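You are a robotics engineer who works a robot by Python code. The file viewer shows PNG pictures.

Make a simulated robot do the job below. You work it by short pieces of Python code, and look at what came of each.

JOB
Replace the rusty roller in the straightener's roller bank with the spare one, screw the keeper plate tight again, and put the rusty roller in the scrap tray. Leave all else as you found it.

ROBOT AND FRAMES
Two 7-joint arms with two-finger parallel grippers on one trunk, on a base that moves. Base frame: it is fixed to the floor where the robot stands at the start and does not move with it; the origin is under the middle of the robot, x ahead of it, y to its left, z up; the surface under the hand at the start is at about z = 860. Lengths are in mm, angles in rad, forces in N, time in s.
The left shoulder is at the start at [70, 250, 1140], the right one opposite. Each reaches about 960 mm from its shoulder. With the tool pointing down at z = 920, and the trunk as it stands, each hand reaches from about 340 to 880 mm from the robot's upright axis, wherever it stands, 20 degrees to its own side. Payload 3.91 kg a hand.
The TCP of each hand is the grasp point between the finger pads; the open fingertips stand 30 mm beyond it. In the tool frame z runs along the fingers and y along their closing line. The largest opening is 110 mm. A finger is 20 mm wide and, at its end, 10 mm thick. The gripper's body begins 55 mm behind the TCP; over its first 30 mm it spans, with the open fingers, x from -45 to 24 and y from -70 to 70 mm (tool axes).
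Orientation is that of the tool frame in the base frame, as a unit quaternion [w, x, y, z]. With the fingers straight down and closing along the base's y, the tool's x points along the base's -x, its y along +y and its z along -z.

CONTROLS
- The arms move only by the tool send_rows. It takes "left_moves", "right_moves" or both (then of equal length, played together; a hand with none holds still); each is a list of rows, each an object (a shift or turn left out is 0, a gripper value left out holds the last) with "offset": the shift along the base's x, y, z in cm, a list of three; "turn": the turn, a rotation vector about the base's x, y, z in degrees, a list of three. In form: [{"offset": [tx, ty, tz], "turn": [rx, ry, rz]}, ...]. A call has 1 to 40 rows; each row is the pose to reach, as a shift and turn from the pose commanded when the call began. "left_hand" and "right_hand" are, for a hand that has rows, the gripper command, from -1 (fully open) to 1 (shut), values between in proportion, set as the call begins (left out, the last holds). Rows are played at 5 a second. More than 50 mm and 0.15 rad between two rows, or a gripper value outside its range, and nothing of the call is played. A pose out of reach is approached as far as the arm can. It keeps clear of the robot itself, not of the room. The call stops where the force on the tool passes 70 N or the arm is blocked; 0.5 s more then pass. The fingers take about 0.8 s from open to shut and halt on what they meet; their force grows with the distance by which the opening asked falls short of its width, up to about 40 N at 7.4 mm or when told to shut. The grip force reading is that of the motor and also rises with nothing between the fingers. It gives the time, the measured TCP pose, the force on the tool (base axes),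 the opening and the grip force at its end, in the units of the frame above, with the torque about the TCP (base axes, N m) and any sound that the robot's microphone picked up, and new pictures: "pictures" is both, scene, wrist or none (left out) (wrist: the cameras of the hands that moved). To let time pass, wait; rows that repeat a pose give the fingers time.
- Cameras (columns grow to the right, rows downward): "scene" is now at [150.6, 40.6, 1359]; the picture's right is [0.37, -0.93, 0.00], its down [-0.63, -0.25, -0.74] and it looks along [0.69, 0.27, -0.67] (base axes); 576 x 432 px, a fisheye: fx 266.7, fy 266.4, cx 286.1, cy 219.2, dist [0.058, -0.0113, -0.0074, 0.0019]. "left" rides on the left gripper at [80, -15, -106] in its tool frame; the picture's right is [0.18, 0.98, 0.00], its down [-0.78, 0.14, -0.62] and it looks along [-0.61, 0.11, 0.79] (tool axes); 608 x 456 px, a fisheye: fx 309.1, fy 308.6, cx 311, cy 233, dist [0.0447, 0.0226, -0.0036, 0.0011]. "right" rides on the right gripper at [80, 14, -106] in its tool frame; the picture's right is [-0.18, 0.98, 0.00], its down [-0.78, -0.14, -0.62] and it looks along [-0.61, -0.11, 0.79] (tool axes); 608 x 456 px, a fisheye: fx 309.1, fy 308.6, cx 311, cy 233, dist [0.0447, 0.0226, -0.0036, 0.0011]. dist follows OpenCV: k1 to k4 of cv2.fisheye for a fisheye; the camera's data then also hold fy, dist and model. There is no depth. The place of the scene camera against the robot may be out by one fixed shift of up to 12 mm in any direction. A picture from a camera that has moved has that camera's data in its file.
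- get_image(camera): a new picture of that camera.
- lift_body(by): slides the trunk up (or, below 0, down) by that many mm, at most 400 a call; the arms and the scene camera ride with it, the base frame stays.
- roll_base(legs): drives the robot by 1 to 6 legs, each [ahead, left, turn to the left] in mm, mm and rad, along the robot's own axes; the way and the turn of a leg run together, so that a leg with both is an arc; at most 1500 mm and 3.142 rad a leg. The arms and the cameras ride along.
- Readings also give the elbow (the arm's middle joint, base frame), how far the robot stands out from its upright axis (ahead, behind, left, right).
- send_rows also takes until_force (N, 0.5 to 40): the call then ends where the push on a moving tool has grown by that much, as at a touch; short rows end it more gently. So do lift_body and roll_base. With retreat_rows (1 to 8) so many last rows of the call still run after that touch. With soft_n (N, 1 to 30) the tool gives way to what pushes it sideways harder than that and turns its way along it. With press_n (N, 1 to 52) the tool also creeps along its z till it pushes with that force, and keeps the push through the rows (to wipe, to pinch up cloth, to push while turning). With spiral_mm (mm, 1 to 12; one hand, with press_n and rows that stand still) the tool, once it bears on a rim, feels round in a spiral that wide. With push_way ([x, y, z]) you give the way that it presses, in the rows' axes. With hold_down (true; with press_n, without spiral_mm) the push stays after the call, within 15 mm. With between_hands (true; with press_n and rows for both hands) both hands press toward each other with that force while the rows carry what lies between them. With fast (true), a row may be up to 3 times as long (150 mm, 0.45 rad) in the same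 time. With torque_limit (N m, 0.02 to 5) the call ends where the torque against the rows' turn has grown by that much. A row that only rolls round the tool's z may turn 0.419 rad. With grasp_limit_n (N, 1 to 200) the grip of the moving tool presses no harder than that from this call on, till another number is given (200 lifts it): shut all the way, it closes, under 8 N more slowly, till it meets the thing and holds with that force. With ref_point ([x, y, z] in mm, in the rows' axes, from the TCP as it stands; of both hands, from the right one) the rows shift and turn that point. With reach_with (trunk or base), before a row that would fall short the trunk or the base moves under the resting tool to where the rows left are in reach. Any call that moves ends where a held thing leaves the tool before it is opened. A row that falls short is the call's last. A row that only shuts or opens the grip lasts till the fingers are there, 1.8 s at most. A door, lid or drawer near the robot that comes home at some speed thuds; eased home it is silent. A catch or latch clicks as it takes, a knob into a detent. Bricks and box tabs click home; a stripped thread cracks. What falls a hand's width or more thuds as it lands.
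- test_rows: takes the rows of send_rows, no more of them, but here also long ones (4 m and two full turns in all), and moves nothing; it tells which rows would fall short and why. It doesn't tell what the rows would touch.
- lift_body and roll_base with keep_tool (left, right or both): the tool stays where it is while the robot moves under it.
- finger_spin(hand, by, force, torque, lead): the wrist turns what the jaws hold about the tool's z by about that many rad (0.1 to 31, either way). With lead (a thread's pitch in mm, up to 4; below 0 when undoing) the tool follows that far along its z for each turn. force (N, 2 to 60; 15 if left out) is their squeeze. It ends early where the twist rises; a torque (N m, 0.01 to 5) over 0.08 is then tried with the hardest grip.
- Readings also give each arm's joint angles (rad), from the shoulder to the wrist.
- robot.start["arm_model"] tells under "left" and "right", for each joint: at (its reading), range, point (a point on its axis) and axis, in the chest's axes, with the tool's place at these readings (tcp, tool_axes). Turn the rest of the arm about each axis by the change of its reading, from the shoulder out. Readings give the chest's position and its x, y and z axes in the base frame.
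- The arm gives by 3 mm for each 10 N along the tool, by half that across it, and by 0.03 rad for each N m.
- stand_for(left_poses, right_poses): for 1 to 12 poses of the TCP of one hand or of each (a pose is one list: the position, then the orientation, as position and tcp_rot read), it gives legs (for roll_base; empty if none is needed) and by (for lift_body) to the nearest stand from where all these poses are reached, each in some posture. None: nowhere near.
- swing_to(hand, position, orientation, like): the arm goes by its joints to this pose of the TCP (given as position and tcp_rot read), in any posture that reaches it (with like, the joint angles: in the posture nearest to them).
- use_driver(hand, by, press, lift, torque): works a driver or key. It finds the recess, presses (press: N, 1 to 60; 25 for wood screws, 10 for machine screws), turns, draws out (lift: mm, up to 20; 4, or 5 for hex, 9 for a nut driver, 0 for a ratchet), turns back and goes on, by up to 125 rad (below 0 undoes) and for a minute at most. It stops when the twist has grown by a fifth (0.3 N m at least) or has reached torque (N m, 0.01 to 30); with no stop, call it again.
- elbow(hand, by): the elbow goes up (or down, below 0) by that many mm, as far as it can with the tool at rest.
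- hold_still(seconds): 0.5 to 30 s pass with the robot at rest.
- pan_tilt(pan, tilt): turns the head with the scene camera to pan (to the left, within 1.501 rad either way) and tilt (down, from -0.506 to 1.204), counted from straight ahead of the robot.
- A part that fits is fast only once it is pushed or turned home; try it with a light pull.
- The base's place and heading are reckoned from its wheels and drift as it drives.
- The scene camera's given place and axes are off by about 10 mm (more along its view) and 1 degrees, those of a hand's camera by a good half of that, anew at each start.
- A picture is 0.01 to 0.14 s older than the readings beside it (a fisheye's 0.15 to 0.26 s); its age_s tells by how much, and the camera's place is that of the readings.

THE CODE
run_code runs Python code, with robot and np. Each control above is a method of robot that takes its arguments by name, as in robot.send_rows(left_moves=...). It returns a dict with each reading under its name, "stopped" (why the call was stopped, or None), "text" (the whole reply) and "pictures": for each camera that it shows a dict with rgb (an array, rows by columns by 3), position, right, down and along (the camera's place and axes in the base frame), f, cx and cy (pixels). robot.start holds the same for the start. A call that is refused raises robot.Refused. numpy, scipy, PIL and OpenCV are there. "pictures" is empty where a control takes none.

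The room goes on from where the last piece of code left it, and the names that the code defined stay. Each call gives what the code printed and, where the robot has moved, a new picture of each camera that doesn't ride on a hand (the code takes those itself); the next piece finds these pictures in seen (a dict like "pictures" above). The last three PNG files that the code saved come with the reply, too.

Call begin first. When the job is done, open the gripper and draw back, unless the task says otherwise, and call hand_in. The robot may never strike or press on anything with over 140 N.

Request:
begin()

```text
The code runs in /workdir/runs/start0.
time_s: 0.0
left_position: [368.6, 445.6, 1072.1]
left_tcp_rot: [-0.001, -0.001, 1.0, -0.001]
left_ft_force: [-0.2, 0.1, -0.3]
left_moment: [-0.01, -0.03, 0.0]
left_gripper_width: 110.3
left_grasp_force: 0.0
left_joint angles: [0.012, 1.522, 0.417, 2.236, 1.803, -1.936, 0.698]
left_elbow: [87.0, 649.6, 1129.8]
right_position: [496.2, 66.4, 1136.2]
right_tcp_rot: [-0.001, 0.0, 1.0, -0.002]
right_ft_force: [-0.2, -0.3, 0.2]
right_moment: [0.02, 0.0, 0.02]
right_gripper_width: 110.1
right_grasp_force: 0.0
right_joint angles: [1.621, 0.093, -1.129, 1.623, 1.649, -2.011, 1.559]
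right_elbow: [469.3, -269.5, 1168.5]
trunk travel left (down, up): [-575.0, 365.0]
robot x, y, heading: [-0.6, 2.6, 0.001]
stands out: [548.0, 290.0, 727.0, 337.0]
chest position: [3.6, 2.3, 1139.5]
chest axes: [[1.0, 0.0, -0.0031], [0.0, 1.0, -0.0019], [0.0031, 0.0019, 1.0]]
head pan, tilt: [0.375, 0.737]
at 0 s; pictures: scene
```

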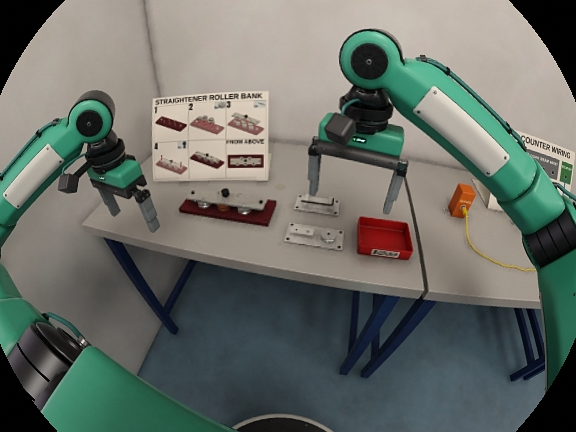

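```python
from PIL import Image
import cv2, json
print(robot.start.keys())
print(robot.start['arm_model'])
def save(p,name,scale=1,crop=None):
    im=Image.fromarray(p['rgb'])
    if crop: im=im.crop(crop)
    if scale!=1: im=im.resize((int(im.width*scale),int(im.height*scale)),Image.LANCZOS)
    im.save(name)
r=robot.get_image(camera='scene'); print(r.keys()); 
p=r['pictures']['scene']; print({k:v for k,v in p.items() if k!='rgb'})
save(p,'s.png',4,(140,80,440,280))
l=robot.get_image(camera='left')['pictures']['left']; save(l,'l.png',2)
rr=robot.get_image(camera='right')['pictures']['right']; save(rr,'r.png',2)
print({k:v for k,v in l.items() if k!='rgb'})
```

```text
dict_keys(['stopped', 'text', 'time_s', 'left_position', 'left_tcp_rot', 'left_ft_force', 'left_moment', 'left_gripper_width', 'left_grasp_force', 'left_joint angles', 'left_elbow', 'right_position', 'right_tcp_rot', 'right_ft_force', 'right_moment', 'right_gripper_width', 'right_grasp_force', 'right_joint angles', 'right_elbow', 'trunk travel left (down, up)', 'robot x, y, heading', 'stands out', 'chest position', 'chest axes', 'head pan, tilt', 'pictures', 'arm_model'])
{'left': {'at': [0.01292, 1.52123, 0.41644, 2.23577, 1.80362, -1.93574, 0.69796], 'range': [[-1.15192, 2.96706], [-0.40143, 2.56563], [-2.56563, 2.56563], [0.03491, 2.51327], [-2.86234, 2.86234], [-2.00713, 2.00713], [-3.00197, 3.00197]], 'point': [[66.4, 172.2, 0.9], [66.4, 247.8, 1.0], [66.5, 367.6, -4.7], [84.9, 647.7, -9.7], [180.6, 592.5, 37.2], [360.3, 441.2, 127.5], [360.6, 441.4, 72.5]], 'axis': [[0.0, -1.0, -0.0019], [0.9999, 0.0, 0.016], [-0.0008, -0.9989, 0.0477], [0.4191, -0.0436, -0.9069], [-0.714, 0.6012, -0.3589], [-0.6424, -0.7664, -0.0057], [-0.0053, -0.0029, 1.0]], 'slides': [False, False, False, False, False, False, False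], 'tcp': [361.3, 441.8, -62.5], 'tool_axes': [[-1.0, -0.0004, -0.0053], [-0.0004, 1.0, 0.0029], [0.0053, 0.0029, -1.0]]}, 'right': {'at': [1.62071, 0.09303, -1.1301, 1.62368, 1.64846, -2.01114, 1.55875], 'range': [[-1.15192, 2.96706], [-0.40143, 2.56563], [-2.56563, 2.56563], [0.03491, 2.51327], [-2.86234, 2.86234], [-2.00713, 2.00713], [-3.00197, 3.00197]], 'point': [[66.4, -176.6, 0.2], [66.4, -252.2, 0.1], [185.7, -263.4, 6.4], [465.4, -271.4, 29.8], [486.3, -165.3, 82.0], [488.4, 61.9, 189.9], [488.7, 62.1, 135.0]], 'axis': [[0.0, -1.0, -0.0019], [0.0531, 0.0019, -0.9986], [0.9943, -0.0929, 0.0527], [-0.0876, -0.4265, 0.9002], [0.0086, 0.9033, 0.4289], [0.9999, -0.012, 0.0053], [0.0054, 0.0029, -1.0]], 'slides': [False, False, False, False, False, False, False], 'tcp': [489.5, 62.5, 0.0], 'tool_axes': [[-1.0, 0.0, -0.0054], [0.0, 1.0, 0.0029], [0.0054, 0.0029, -1.0]]}}
dict_keys(['stopped', 'text', 'taken', 'pictures'])
{'position': array([ 150.6,   40.6, 1359. ]), 'right': array([ 3.659e-01, -9.307e-01,  7.000e-04]), 'down': array([-0.6278, -0.2473, -0.738 ]), 'along': array([ 0.687 ,  0.2696, -0.6748]), 'f': 266.7, 'cx': 286.1, 'cy': 219.2, 'fy': 266.4, 'dist': array([ 0.058 , -0.0113, -0.0074,  0.0019]), 'model': 'fisheye', 'age_s': 0.232}
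{'position': array([ 288.4,  432.5, 1178.4]), 'right': array([-1.78e-01,  9.84e-01, -5.00e-04]), 'down': array([0.7762, 0.1406, 0.6146]), 'along': array([ 0.6048,  0.109 , -0.7888]), 'f': 309.1, 'cx': 311.0, 'cy': 233.0, 'fy': 308.6, 'dist': array([ 0.0447,  0.0226, -0.0036,  0.0011]), 'model': 'fisheye', 'age_s': 0.211}
at 0 s; pictures: s.png, l.png, r.png
```

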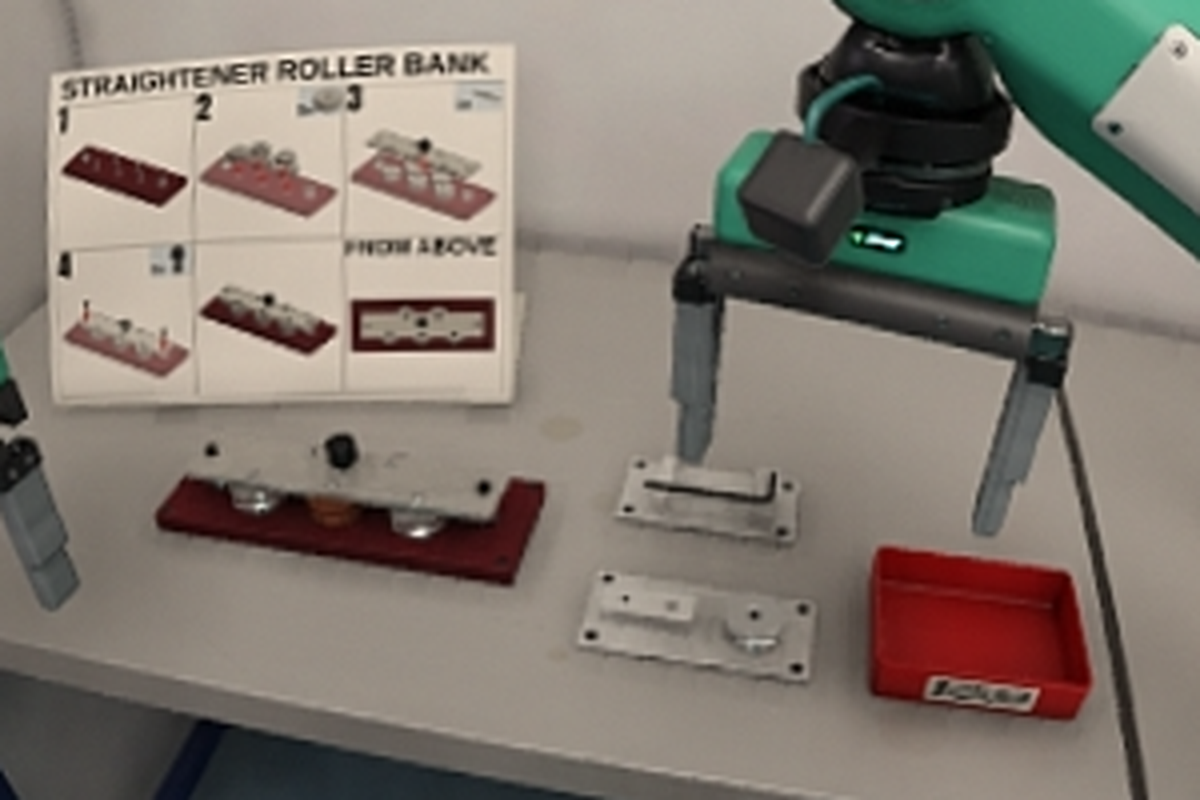

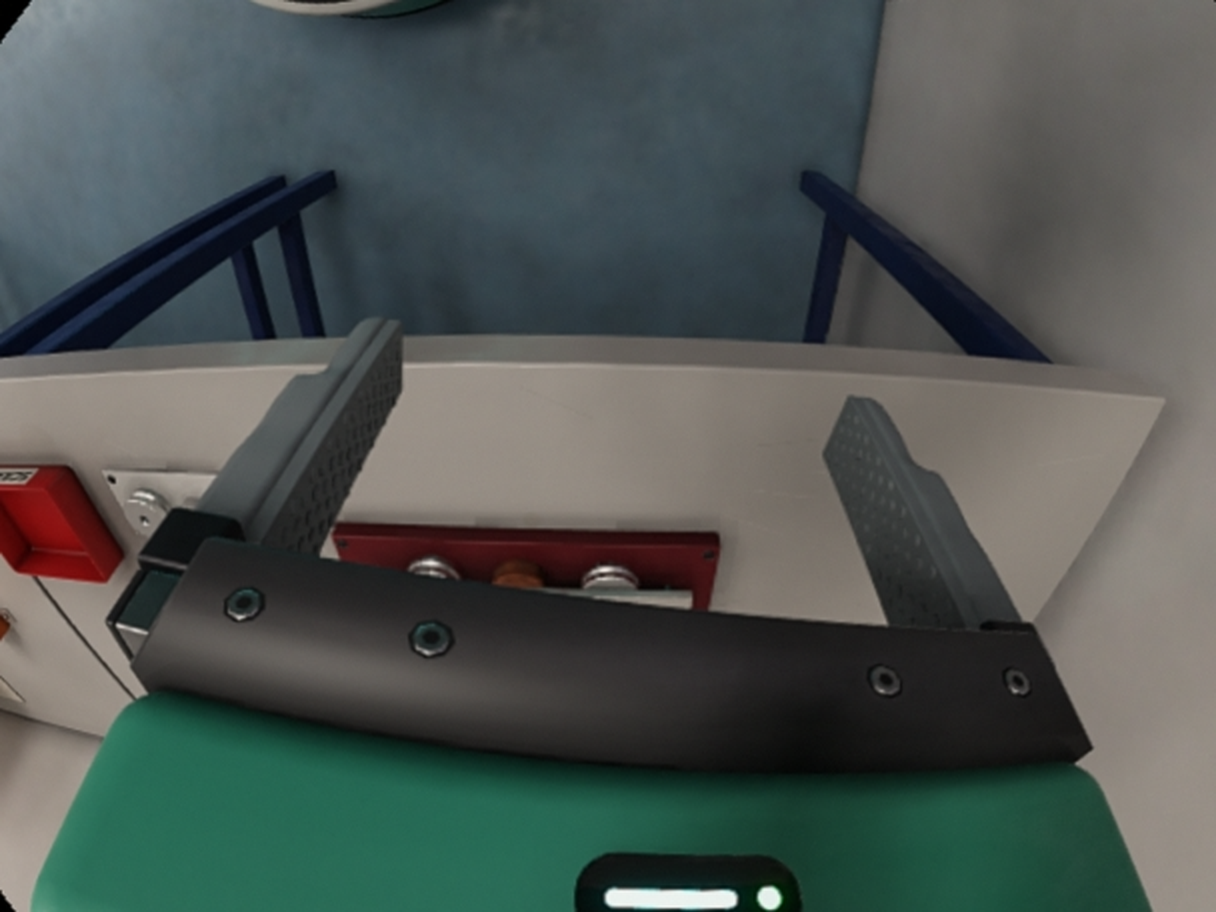

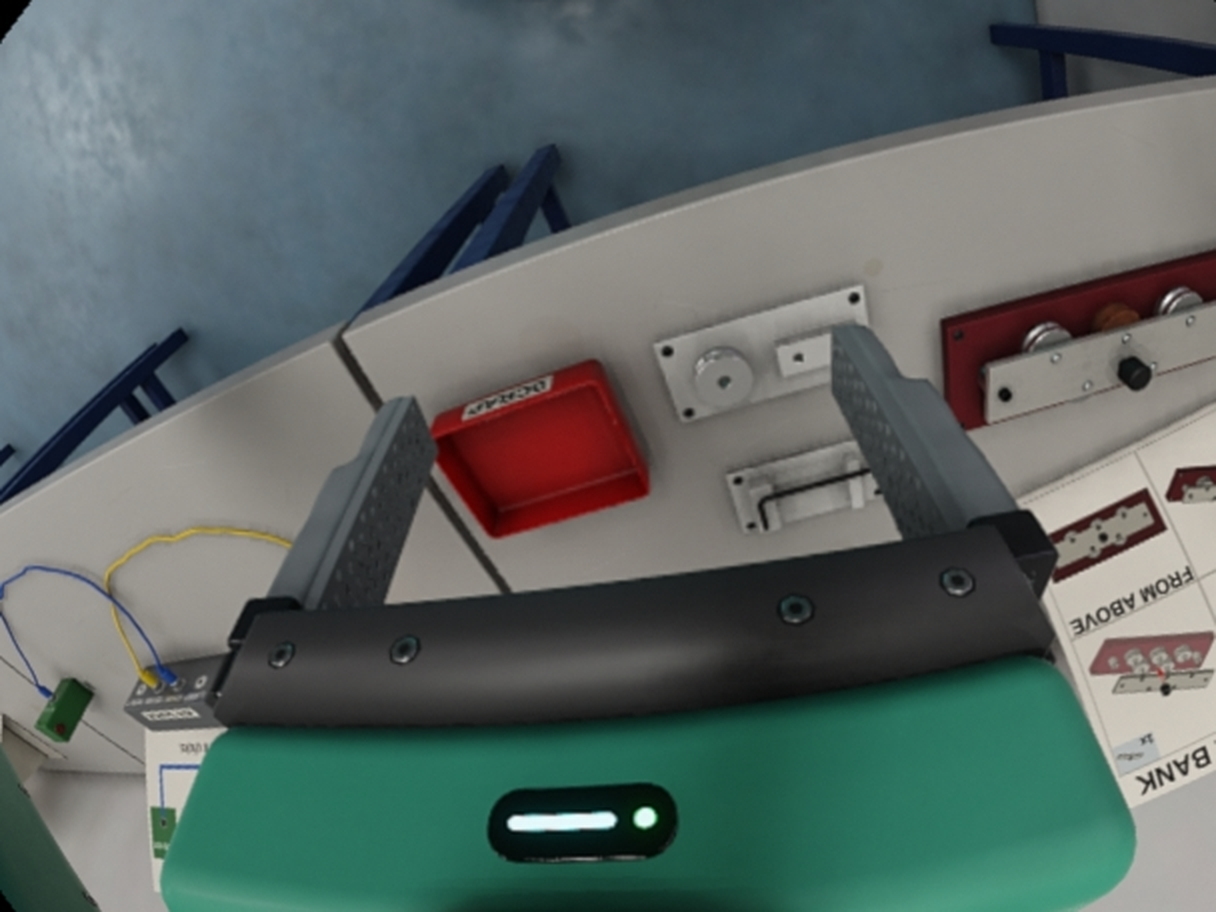

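```python
from scipy.spatial.transform import Rotation as Rot
def ray(p,u,v):
    x=(u-p['cx'])/p['f']; y=(v-p['cy'])/p.get('fy',p['f'])
    td=np.hypot(x,y); k=p['dist']; t=td
    for _ in range(20):
        f=t*(1+k[0]*t**2+k[1]*t**4+k[2]*t**6+k[3]*t**8)-td
        d=1+3*k[0]*t**2+5*k[1]*t**4+7*k[2]*t**6+9*k[3]*t**8
        t-=f/d
    s=np.sin(t)/td if td>1e-9 else 1
    d=np.array(p['right'])*x*s+np.array(p['down'])*y*s+np.array(p['along'])*np.cos(t)
    return d/np.linalg.norm(d)
def onz(p,u,v,z):
    d=ray(p,u,v); o=np.array(p['position']); return o+d*(z-o[2])/d[2]
def proj(p,P):
    P=np.asarray(P,float); q=P-np.array(p['position'])
    x=q@np.array(p['right']); y=q@np.array(p['down']); z=q@np.array(p['along'])
    r=np.hypot(x,y); t=np.arctan2(r,z); k=p['dist']
    td=t*(1+k[0]*t**2+k[1]*t**4+k[2]*t**6+k[3]*t**8)
    r=np.maximum(r,1e-9)
    return np.stack([p['cx']+p['f']*td*x/r,p['cy']+p.get('fy',p['f'])*td*y/r],-1)
def tri(obs):
    A=np.zeros((3,3));b=np.zeros(3)
    for p,u,v in obs:
        d=ray(p,u,v); M=np.eye(3)-np.outer(d,d); A+=M; b+=M@np.array(p['position'])
    X=np.linalg.solve(A,b)
    return X,[np.round(proj(p,X)-[u,v],1) for p,u,v in obs]
def ortho(p,x0,x1,y0,y1,z,res=4,grid=10,name=None):
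    # picture: up = +x, left = +y
    xs=np.arange(x1,x0,-1/res); ys=np.arange(y1,y0,-1/res)
    X,Y=np.meshgrid(xs,ys,indexing='ij')
    uv=proj(p,np.stack([X,Y,np.full_like(X,z)],-1)).astype(np.float32)
    im=cv2.remap(p['rgb'],uv[...,0],uv[...,1],cv2.INTER_CUBIC)
    im=np.ascontiguousarray(im)
    if grid:
        for x in np.arange(np.ceil(x0/grid)*grid,x1,grid):
            r=int(round((x1-x)*res)); cv2.line(im,(0,r),(8,r),(255,255,0),1); cv2.putText(im,str(int(x)),(10,r+4),0,0.4,(255,255,0),1)
        for y in np.arange(np.ceil(y0/grid)*grid,y1,grid):
            c=int(round((y1-y)*res)); cv2.line(im,(c,0),(c,8),(255,255,0),1); cv2.putText(im,str(int(y)),(c-12,20),0,0.4,(255,255,0),1)
    if name: Image.fromarray(im).save(name)
    return im
s0=p
ortho(s0,350,800,-100,650,860,res=1.6,grid=50,name='o1.png')
ortho(rr,350,800,-100,650,860,res=1.6,grid=50,name='o2.png')
```

```text
at 0 s; pictures: o1.png, o2.png
```

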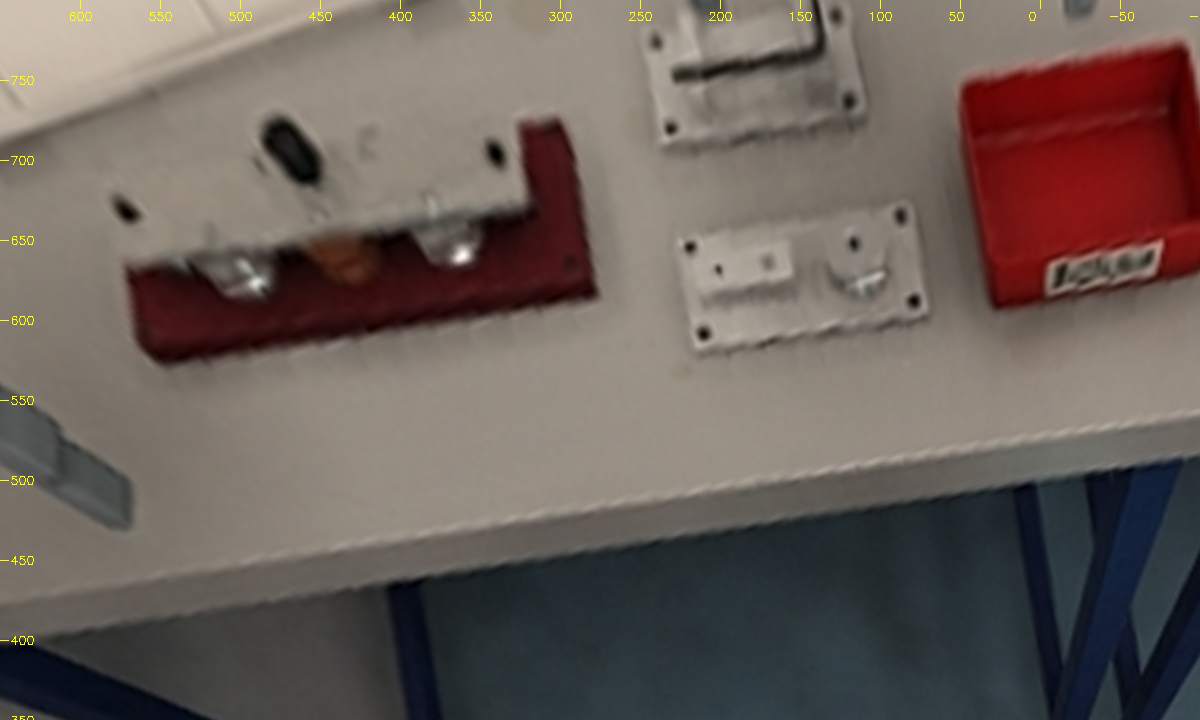

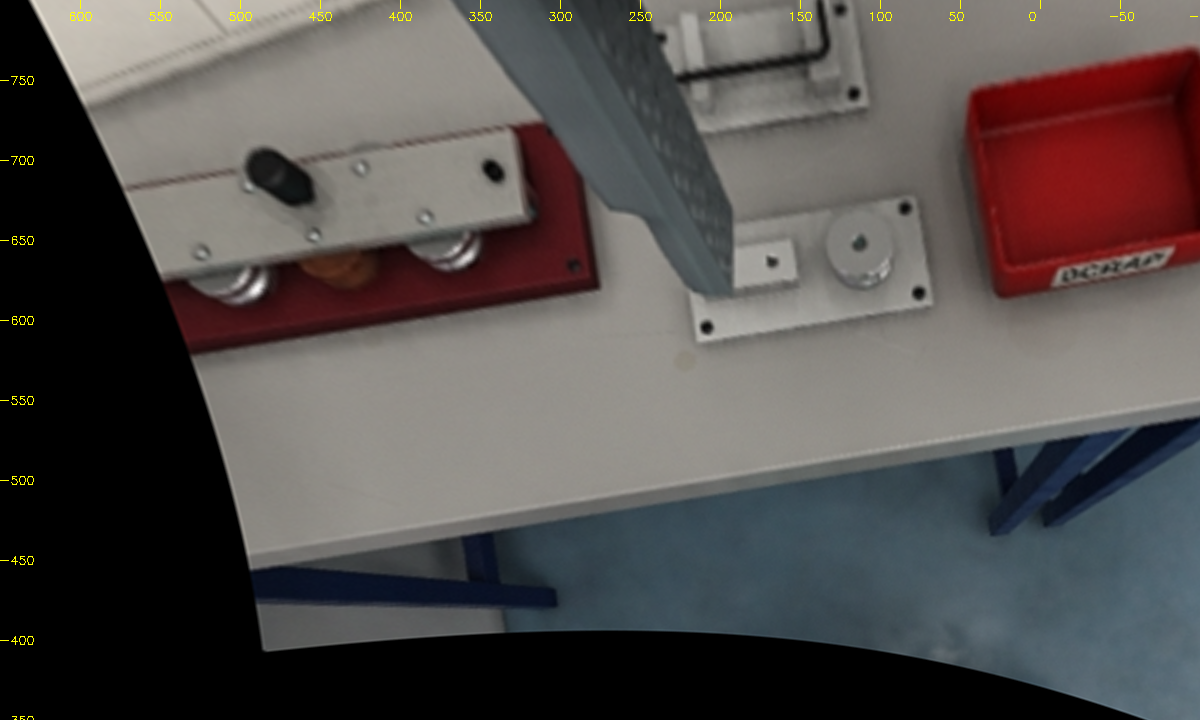

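```python
import time
print('table left front corner',onz(l,1163/2,400/2,860))
print('wall foot',onz(l,885/2,0,0),onz(l,858/2,190/2,0))
print('poster', onz(s0,140+55/4,80+405/4,865),onz(s0,140+515/4,80+402/4,865))
ST=dict(robot.start)
def q2R(q): return Rot.from_quat([q[1],q[2],q[3],q[0]])
def R2q(R):
    q=R.as_quat(); return [float(q[3]),float(q[0]),float(q[1]),float(q[2])]
def upd(r):
    for k,v in r.items():
        if k not in('pictures',): ST[k]=v
    return r
def pos(h): return np.array(ST[h+'_position'],float)
def rot(h): return q2R(ST[h+'_tcp_rot'])
R0=Rot.from_matrix([[-1,0,0],[0,1,0],[0,0,-1]])
def Rz(deg): return Rot.from_euler('z',deg,degrees=True)
def down(yaw,pitch=0): return Rz(yaw)*Rot.from_euler('y',pitch,degrees=True)*R0
def mkrows(dp,dR,step=30,astep=0.12,extra=0):
    rv=dR.as_rotvec()
    n=int(max(1,np.ceil(np.linalg.norm(dp)/step),np.ceil(np.linalg.norm(rv)/astep)))
    rows=[{'offset':[float(a) for a in dp*(i/n)/10],'turn':[float(a) for a in np.degrees(rv*i/n)]} for i in range(1,n+1)]
    return rows+[rows[-1]]*extra
def show(h,r=None):
    R=rot(h); z=R.apply([0,0,1]); x=R.apply([-1,0,0])
    print(h,'t',ST.get('time_s'),'pos',pos(h),'z',np.round(z,3),'yaw %.1f'%np.degrees(np.arctan2(x[1],x[0])),'F',ST[h+'_ft_force'],'M',ST[h+'_moment'],'w',ST[h+'_gripper_width'],'gf',ST[h+'_grasp_force'],'stop',r['stopped'] if r else None)
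def rel(h,dp,dR=None,step=30,astep=0.12,extra=0,grip=None,quiet=False,**kw):
    rows=mkrows(np.array(dp,float),dR if dR is not None else Rot.identity(),step,astep,extra)
    a={h+'_moves':rows}
    if grip is not None: a[h+'_hand']=float(grip)
    r=upd(robot.send_rows(**a,**kw))
    if not quiet: show(h,r)
    return r
def goto(h,P,R=None,**kw):
    dR=(R*rot(h).inv()) if R is not None else None
    return rel(h,np.array(P,float)-pos(h),dR,**kw)
def test(h,P,R):
    rows=mkrows(np.array(P,float)-pos(h),R*rot(h).inv(),45,0.14)
    r=robot.test_rows(**{h+'_moves':rows}); print(r['text']); return r
def g(w): return float(np.clip(1-2*w/110,-1,1))
def pic(c): return robot.get_image(camera=c)['pictures'][c]
print(robot.start['text'])
print(robot.stand_for(left_poses=[[620,420,960]+R2q(down(10))],right_poses=[[620,420,960]+R2q(down(10)),[750,180,920]+R2q(down(10))])['text'])
```

```text
table left front corner [397.45260743 866.99909514 860.        ]
wall foot [ 87.80642464 864.72635025   0.        ] [443.92633014 923.68787019   0.        ]
poster [667.35455651 750.56560037 865.        ] [808.42071481 360.19875609 865.        ]
time_s: 0.0
left_position: [368.6, 445.6, 1072.1]
left_tcp_rot: [-0.001, -0.001, 1.0, -0.001]
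left_ft_force: [-0.2, 0.1, -0.3]
left_moment: [-0.01, -0.03, 0.0]
left_gripper_width: 110.3
left_grasp_force: 0.0
left_joint angles: [0.012, 1.522, 0.417, 2.236, 1.803, -1.936, 0.698]
left_elbow: [87.0, 649.6, 1129.8]
right_position: [496.2, 66.4, 1136.2]
right_tcp_rot: [-0.001, 0.0, 1.0, -0.002]
right_ft_force: [-0.2, -0.3, 0.2]
right_moment: [0.02, 0.0, 0.02]
right_gripper_width: 110.1
right_grasp_force: 0.0
right_joint angles: [1.621, 0.093, -1.129, 1.623, 1.649, -2.011, 1.559]
right_elbow: [469.3, -269.5, 1168.5]
trunk travel left (down, up): [-575.0, 365.0]
robot x, y, heading: [-0.6, 2.6, 0.001]
stands out: [548.0, 290.0, 727.0, 337.0]
chest position: [3.6, 2.3, 1139.5]
chest axes: [[1.0, 0.0, -0.0031], [0.0, 1.0, -0.0019], [0.0031, 0.0019, 1.0]]
head pan, tilt: [0.375, 0.737]
legs: [[150.0, 225.0, 0.0]]
by: 0.0
at 0 s; pictures: scene
```

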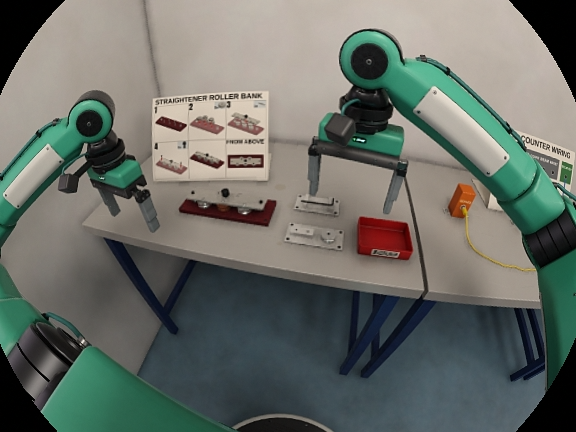

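```python
r=upd(robot.roll_base(legs=[[100,80,0]])); print(r['text'])
```

```text
time_s: 1.9
left_position: [469.5, 522.4, 1074.0]
left_tcp_rot: [-0.001, 0.003, 1.0, -0.001]
left_ft_force: [0.0, 0.5, 0.5]
left_moment: [0.01, 0.03, 0.0]
left_gripper_width: 110.3
left_grasp_force: 0.0
left_joint angles: [0.014, 1.52, 0.417, 2.236, 1.805, -1.937, 0.698]
left_elbow: [190.3, 725.1, 1126.5]
right_position: [596.1, 143.0, 1135.2]
right_tcp_rot: [-0.001, 0.003, 1.0, -0.001]
right_ft_force: [-0.1, 0.1, 0.0]
right_moment: [-0.03, -0.01, 0.0]
right_gripper_width: 110.1
right_grasp_force: 0.2
right_joint angles: [1.621, 0.093, -1.129, 1.623, 1.649, -2.012, 1.559]
right_elbow: [566.1, -191.1, 1171.7]
trunk travel left (down, up): [-575.0, 365.0]
robot x, y, heading: [98.9, 78.1, -0.002]
stands out: [547.0, 290.0, 727.0, 337.0]
chest position: [102.7, 82.0, 1141.0]
chest axes: [[1.0, -0.0057, -0.0028], [0.0057, 1.0, -0.0017], [0.0028, 0.0017, 1.0]]
head pan, tilt: [0.375, 0.737]
at 2 s; pictures: scene
```

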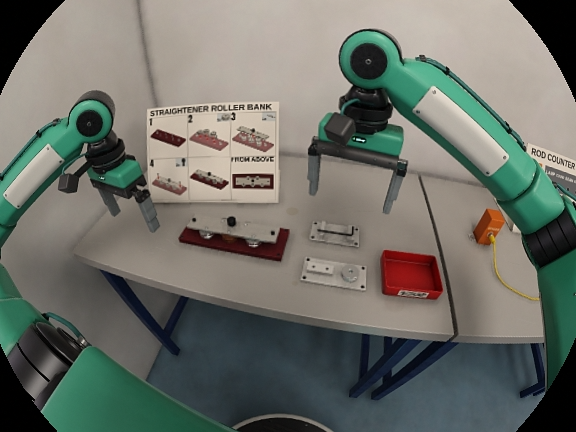

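```python
goto('right',[740,150,1000],down(10))
time.sleep(0.4)
a1=pic('right'); save(a1,'a1.png',2)
goto('right',[700,130,960],down(10))
time.sleep(0.4)
a2=pic('right'); save(a2,'a2.png',2)
```

```text
right t 4.3 pos [ 738.8  151.7 1000.7] z [-0.002 -0.002 -1.   ] yaw 9.9 F [0.7, 0.5, -0.2] M [0.01, -0.01, -0.01] w 110.1 gf 0.0 stop None
right t 5.4 pos [700.4 128.9 959.6] z [ 0.    -0.002 -1.   ] yaw 9.9 F [-0.3, 0.1, -0.2] M [0.0, 0.0, 0.03] w 110.1 gf 0.1 stop None
at 5 s; pictures: scene, a1.png, a2.png
```

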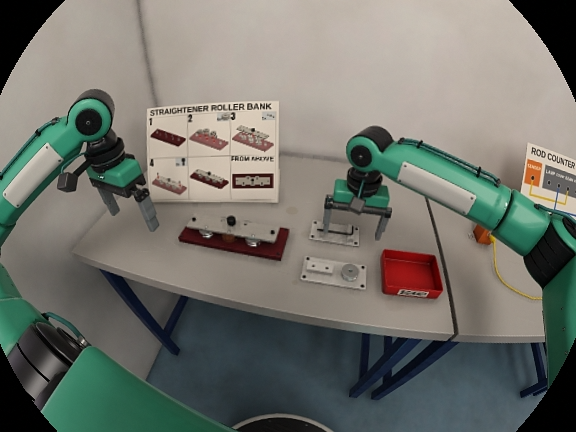

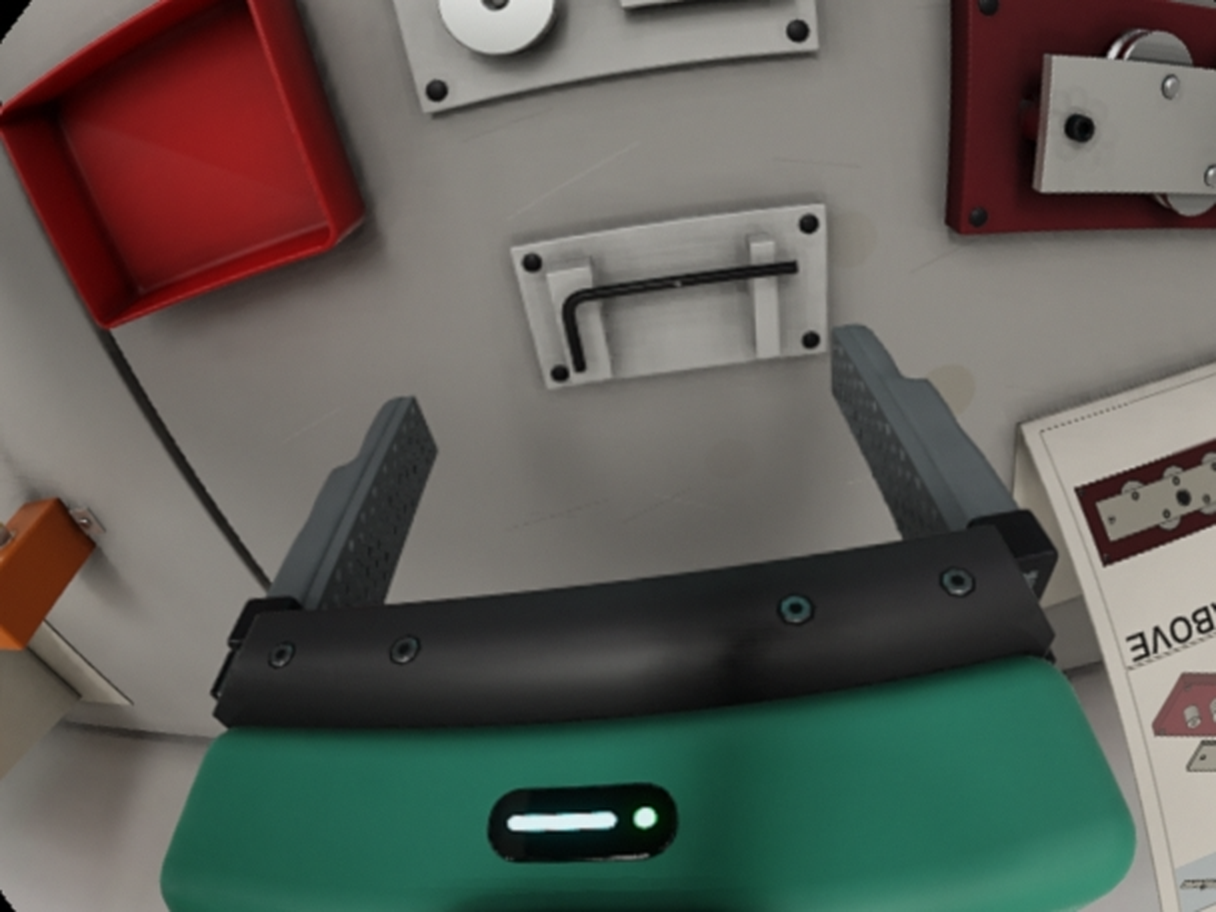

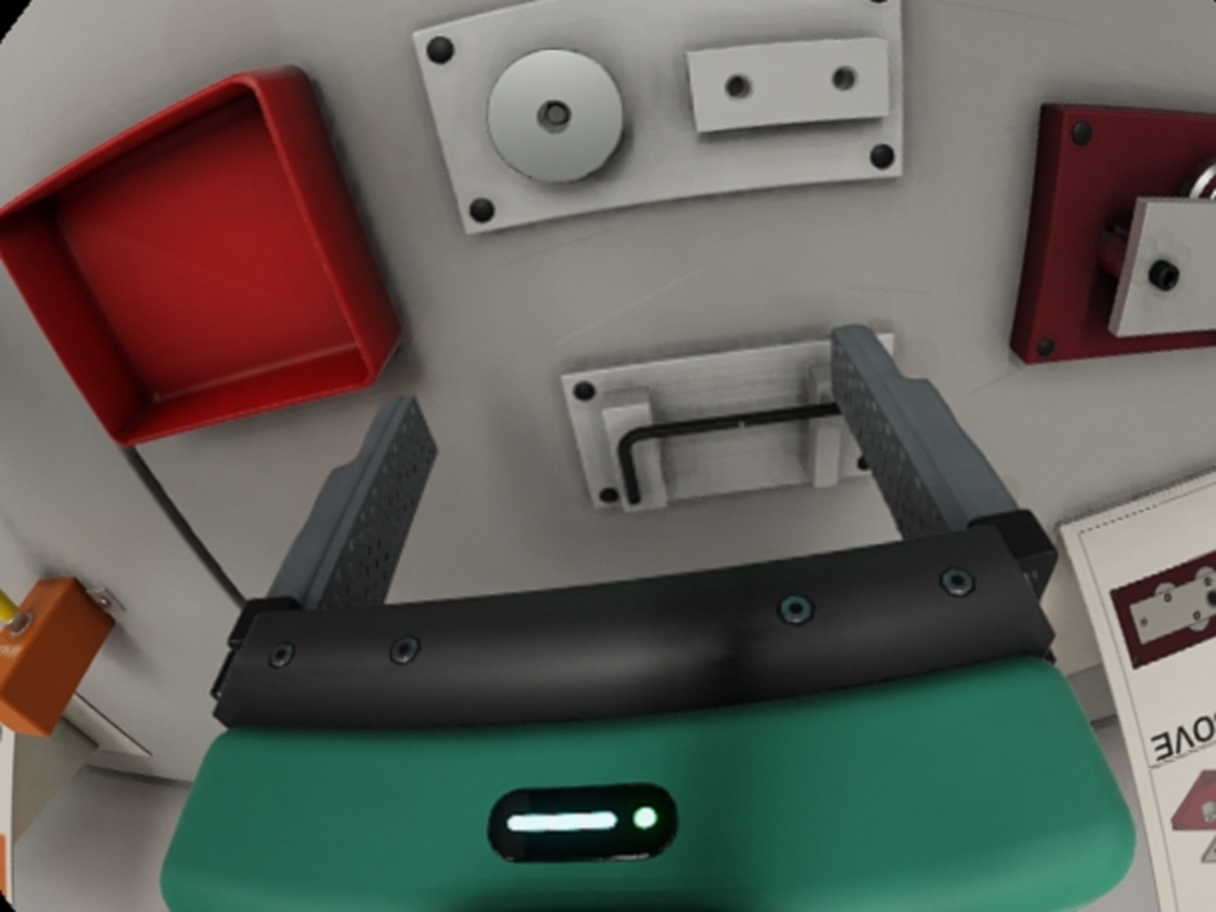

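```python
def T(*o):
    X,e=tri([(p,u/2,v/2) for p,u,v in o]); print(np.round(X,1),e); return X
T((a1,531,262),(a2,584,391)); T((a1,560,373),(a2,609,495)); T((a1,436,90),(a2,482,210)); T((a1,798,30),(a2,882,156))
print('key short end'); T((a1,580,371),(a2,634,502))
print('key bend'); T((a1,572,302),(a2,627,441))
print('screw');T((a1,1080,127),(a2,1165,274))
goto('right',[640,60,1080],down(10))
goto('left',[600,440,1020],down(10))
time.sleep(0.4)
b1=pic('left'); save(b1,'b1.png',2)
goto('left',[560,440,1040],down(10,-45))
time.sleep(0.4)
b2=pic('left'); save(b2,'b2.png',2); print(ST['left_elbow'],ST['left_joint angles'])
```

```text
[746.5 112.3 854.2] [array([ 0., -0.]), array([0., 0.])]
[801.4 121.3 853.6] [array([-0.1,  0. ]), array([ 0.1, -0. ])]
[672.7  79.7 853.6] [array([-0.1,  0. ]), array([ 0.1, -0. ])]
[651.  217.2 852.4] [array([-0.2,  0.1]), array([ 0.2, -0.1])]
key short end
[791.4 132.2 869.9] [array([ 0., -0.]), array([-0.,  0.])]
key bend
[758.6 129.8 871.2] [array([-0.7,  0.2]), array([ 0.7, -0.3])]
screw
[669.5 320.4 891.6] [array([ 0.2, -0.2]), array([-0.3,  0.1])]
right t 7.1 pos [ 639.2   58.5 1081.4] z [ 0.004  0.002 -1.   ] yaw 10.3 F [0.1, -0.3, -0.5] M [-0.01, -0.02, -0.04] w 110.1 gf 0.0 stop None
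left t 8.7 pos [ 601.5  440.7 1018.8] z [-0.     0.004 -1.   ] yaw 9.9 F [0.1, -0.2, 0.0] M [-0.01, -0.03, 0.0] w 110.3 gf 0.0 stop None
left t 11.1 pos [ 560.5  439.6 1039. ] z [ 0.672  0.114 -0.732] yaw 10.3 F [0.4, 0.0, -0.1] M [-0.01, 0.04, 0.01] w 110.3 gf 0.1 stop None
[214.8, 712.4, 1245.0] [-0.22, 1.843, 0.281, 2.517, 1.018, -1.164, 1.41]
at 11 s; pictures: scene, b1.png, b2.png
```

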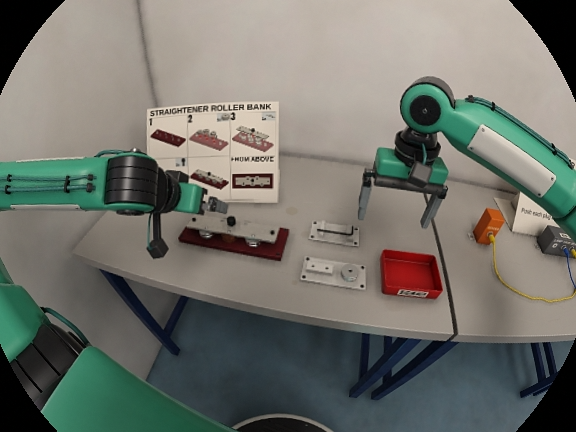

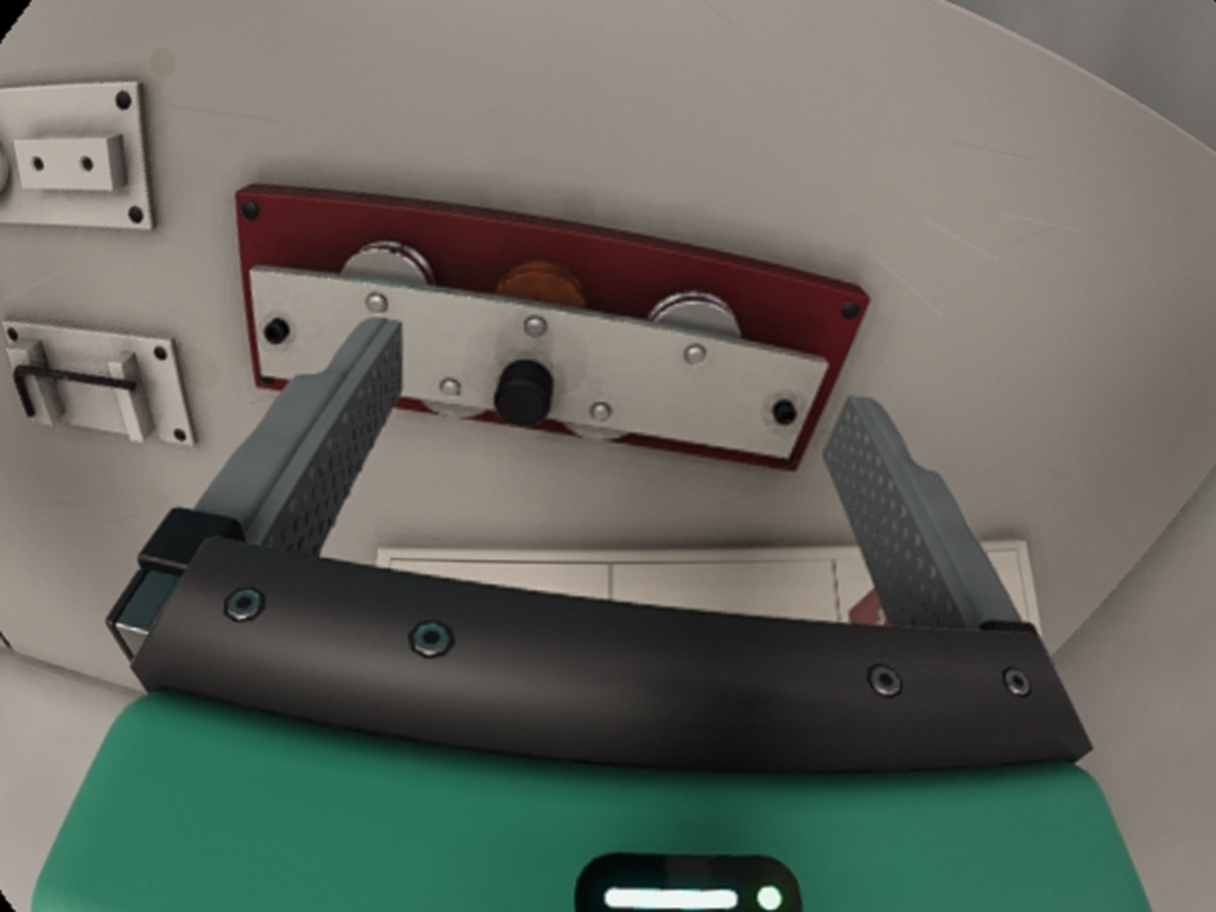

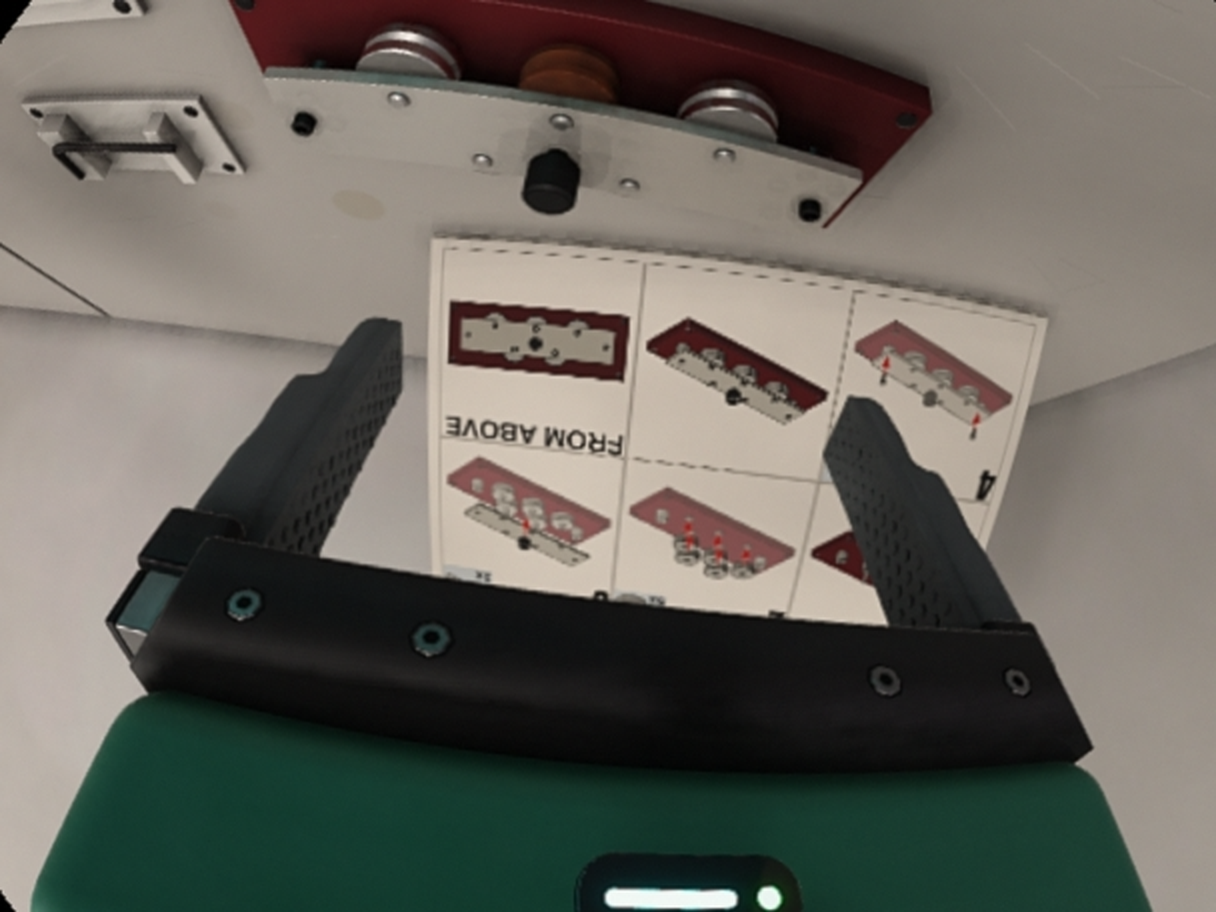

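```python
def shot(h,wait=0.35):
    time.sleep(wait)
    p=dict(pic(h)); p['tp']=pos(h).copy(); p['tR']=rot(h); p['hand']=h
    return p
goto('left',[640,480,1110],down(15,-40))
b3=shot('left'); print(ST['left_elbow'],ST['left_joint angles'])
Image.fromarray(b3['rgb']).rotate(180).resize((1824,1368),Image.LANCZOS).crop((100,400,1500,1368)).save('b3.png')
```

```text
left t 13.0 pos [ 639.4  478.9 1110.5] z [ 0.624  0.168 -0.763] yaw 15.1 F [-0.5, 1.0, 0.8] M [-0.03, 0.0, 0.0] w 110.3 gf 0.0 stop None
[237.6, 683.4, 1313.1] [-0.253, 2.033, 0.4, 2.206, 1.328, -1.086, 1.244]
at 13 s; pictures: scene, b3.png
```

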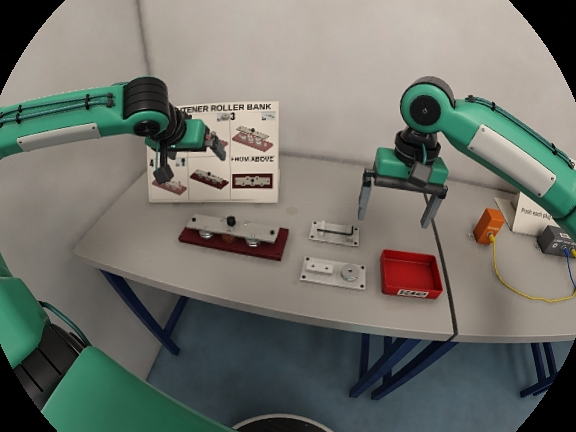

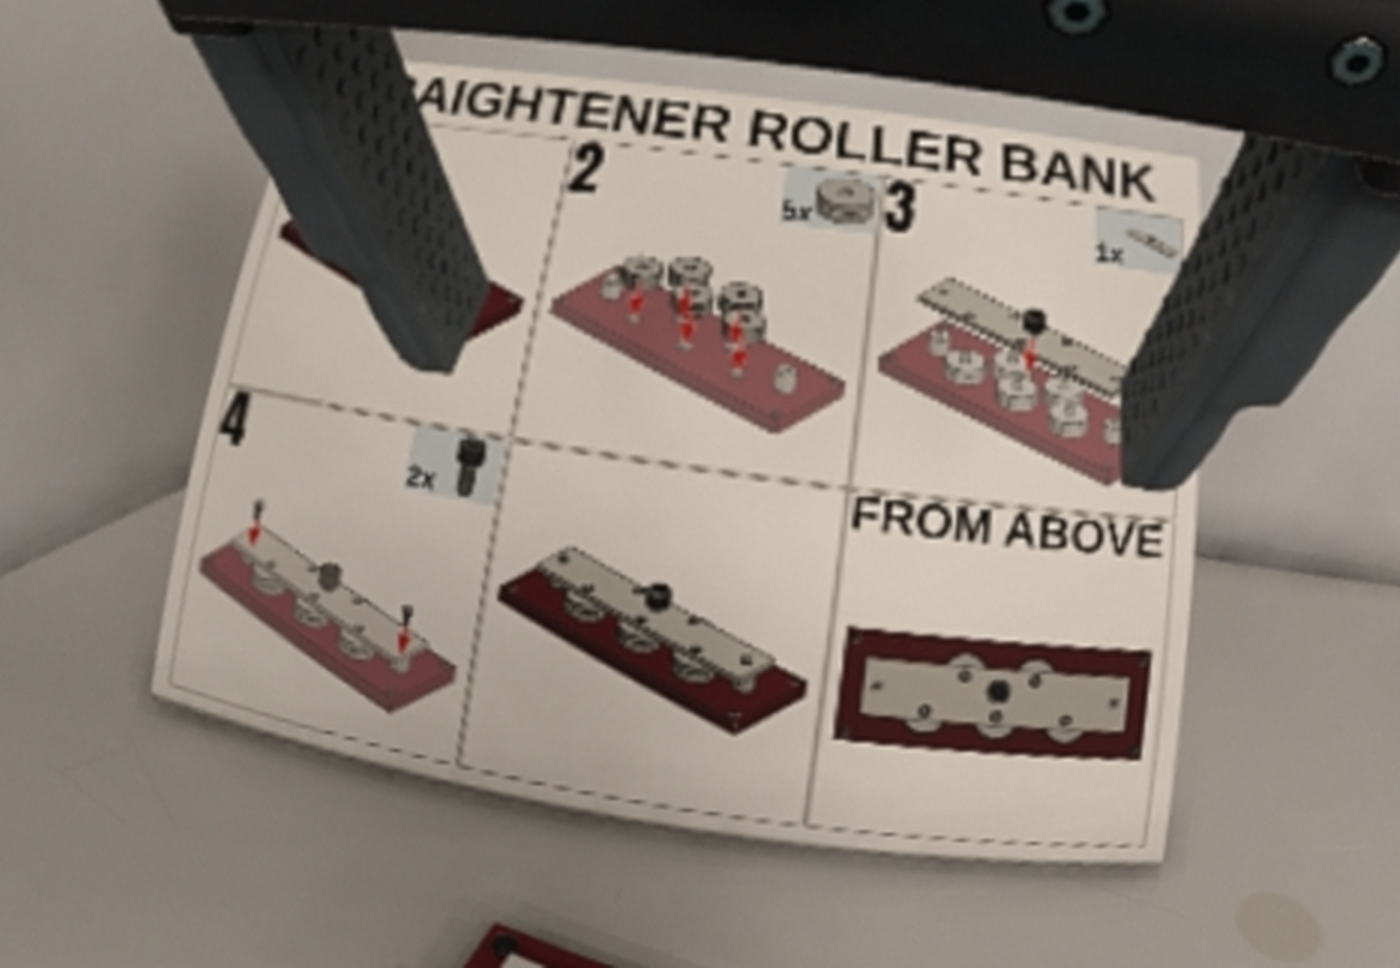

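```python
CAMP={'left':np.array([80,-15,-106.]),'right':np.array([80,14,-106.])}
def viewpose(h,C,R,d,ang=22):
    # target at angle ang from tool z toward -x
    dirn=np.array([-np.sin(np.radians(ang)),0,np.cos(np.radians(ang))])
    return np.array(C)-R.apply(CAMP[h]+dirn*d)
C=[715,160,855]
cal={'right':[],'left':[]}
goto('left',[560,520,1110],down(10,0))
for yaw,pitch,roll,d in [(10,0,0,240),(50,0,0,250),(90,0,0,240),(60,-25,0,250),(10,-25,0,260),(-25,0,0,250),(10,20,0,270),(10,0,25,260),(30,0,0,300)]:
    R=Rz(yaw)*Rot.from_euler('x',roll,degrees=True)*Rot.from_euler('y',pitch,degrees=True)*R0
    P=viewpose('right',C,R,d,18)
    print(np.round(P))
    r=goto('right',P,R,extra=1)
    if r['stopped']: print(r['text']); break
    cal['right'].append(shot('right',0.5))
def sheet(ps,name,cols=3,scale=0.75):
    ims=[cv2.resize(p if isinstance(p,np.ndarray) else p['rgb'],None,fx=scale,fy=scale,interpolation=cv2.INTER_AREA if scale<1 else cv2.INTER_CUBIC) for p in ps]
    while len(ims)%cols: ims.append(np.zeros_like(ims[0]))
    Image.fromarray(np.vstack([np.hstack(ims[i:i+cols]) for i in range(0,len(ims),cols)])).save(name)
sheet(cal['right'],'c.png')
```

```text
left t 15.2 pos [ 558.3  521.8 1110.2] z [-0.006 -0.001 -1.   ] yaw 9.8 F [0.1, 0.2, -1.0] M [0.03, 0.0, -0.03] w 110.3 gf 0.1 stop None
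[723. 147. 977.]
right t 17.1 pos [723.9 146.1 979.1] z [ 0.002  0.004 -1.   ] yaw 10.2 F [0.5, 0.1, 0.0] M [0.0, -0.01, -0.01] w 110.1 gf 0.0 stop None
[727. 153. 987.]
right t 18.7 pos [727.6 153.9 986.7] z [-0.007  0.001 -1.   ] yaw 50.0 F [0.3, -0.2, 0.5] M [0.02, -0.02, -0.03] w 110.1 gf 0.1 stop None
[729. 166. 977.]
right t 20.7 pos [729.5 166.7 978. ] z [ 0.001  0.001 -1.   ] yaw 89.6 F [-0.6, 0.9, -0.2] M [0.01, -0.04, -0.02] w 110.1 gf 0.1 stop None
[701. 107. 976.]
right t 22.5 pos [699.5 107.1 974.2] z [ 0.215  0.365 -0.906] yaw 60.0 F [-0.1, 0.3, 0.0] M [-0.02, 0.02, 0.04] w 110.1 gf 0.0 stop None
[658. 136. 983.]
right t 24.7 pos [658.1 134.  984. ] z [ 0.415  0.068 -0.907] yaw 10.3 F [0.1, 0.5, -0.3] M [0.0, 0.03, 0.0] w 110.1 gf 0.0 stop None
[712. 146. 987.]
right t 26.7 pos [713.7 145.6 986.3] z [-0.001  0.006 -1.   ] yaw -25.2 F [0.5, 0.3, -0.5] M [0.02, -0.03, 0.04] w 110.1 gf 0.0 stop None
[765. 155. 998.]
right t 28.5 pos [763.3 154.1 997.3] z [-0.336 -0.063 -0.94 ] yaw 10.1 F [0.3, 0.2, 0.1] M [0.0, -0.01, 0.02] w 110.1 gf 0.1 stop None
[727.  89. 977.]
right t 30.2 pos [726.5  88.9 977.5] z [-0.07   0.421 -0.904] yaw 9.9 F [0.3, -0.1, 0.1] M [0.0, -0.03, -0.01] w 110.1 gf 0.0 stop None
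[ 711.  142. 1034.]
right t 31.7 pos [ 712.4  141.7 1033.5] z [-0.001 -0.004 -1.   ] yaw 30.0 F [0.0, 0.3, 0.6] M [0.0, 0.01, 0.01] w 110.1 gf 0.1 stop None
at 32 s; pictures: scene, c.png
```

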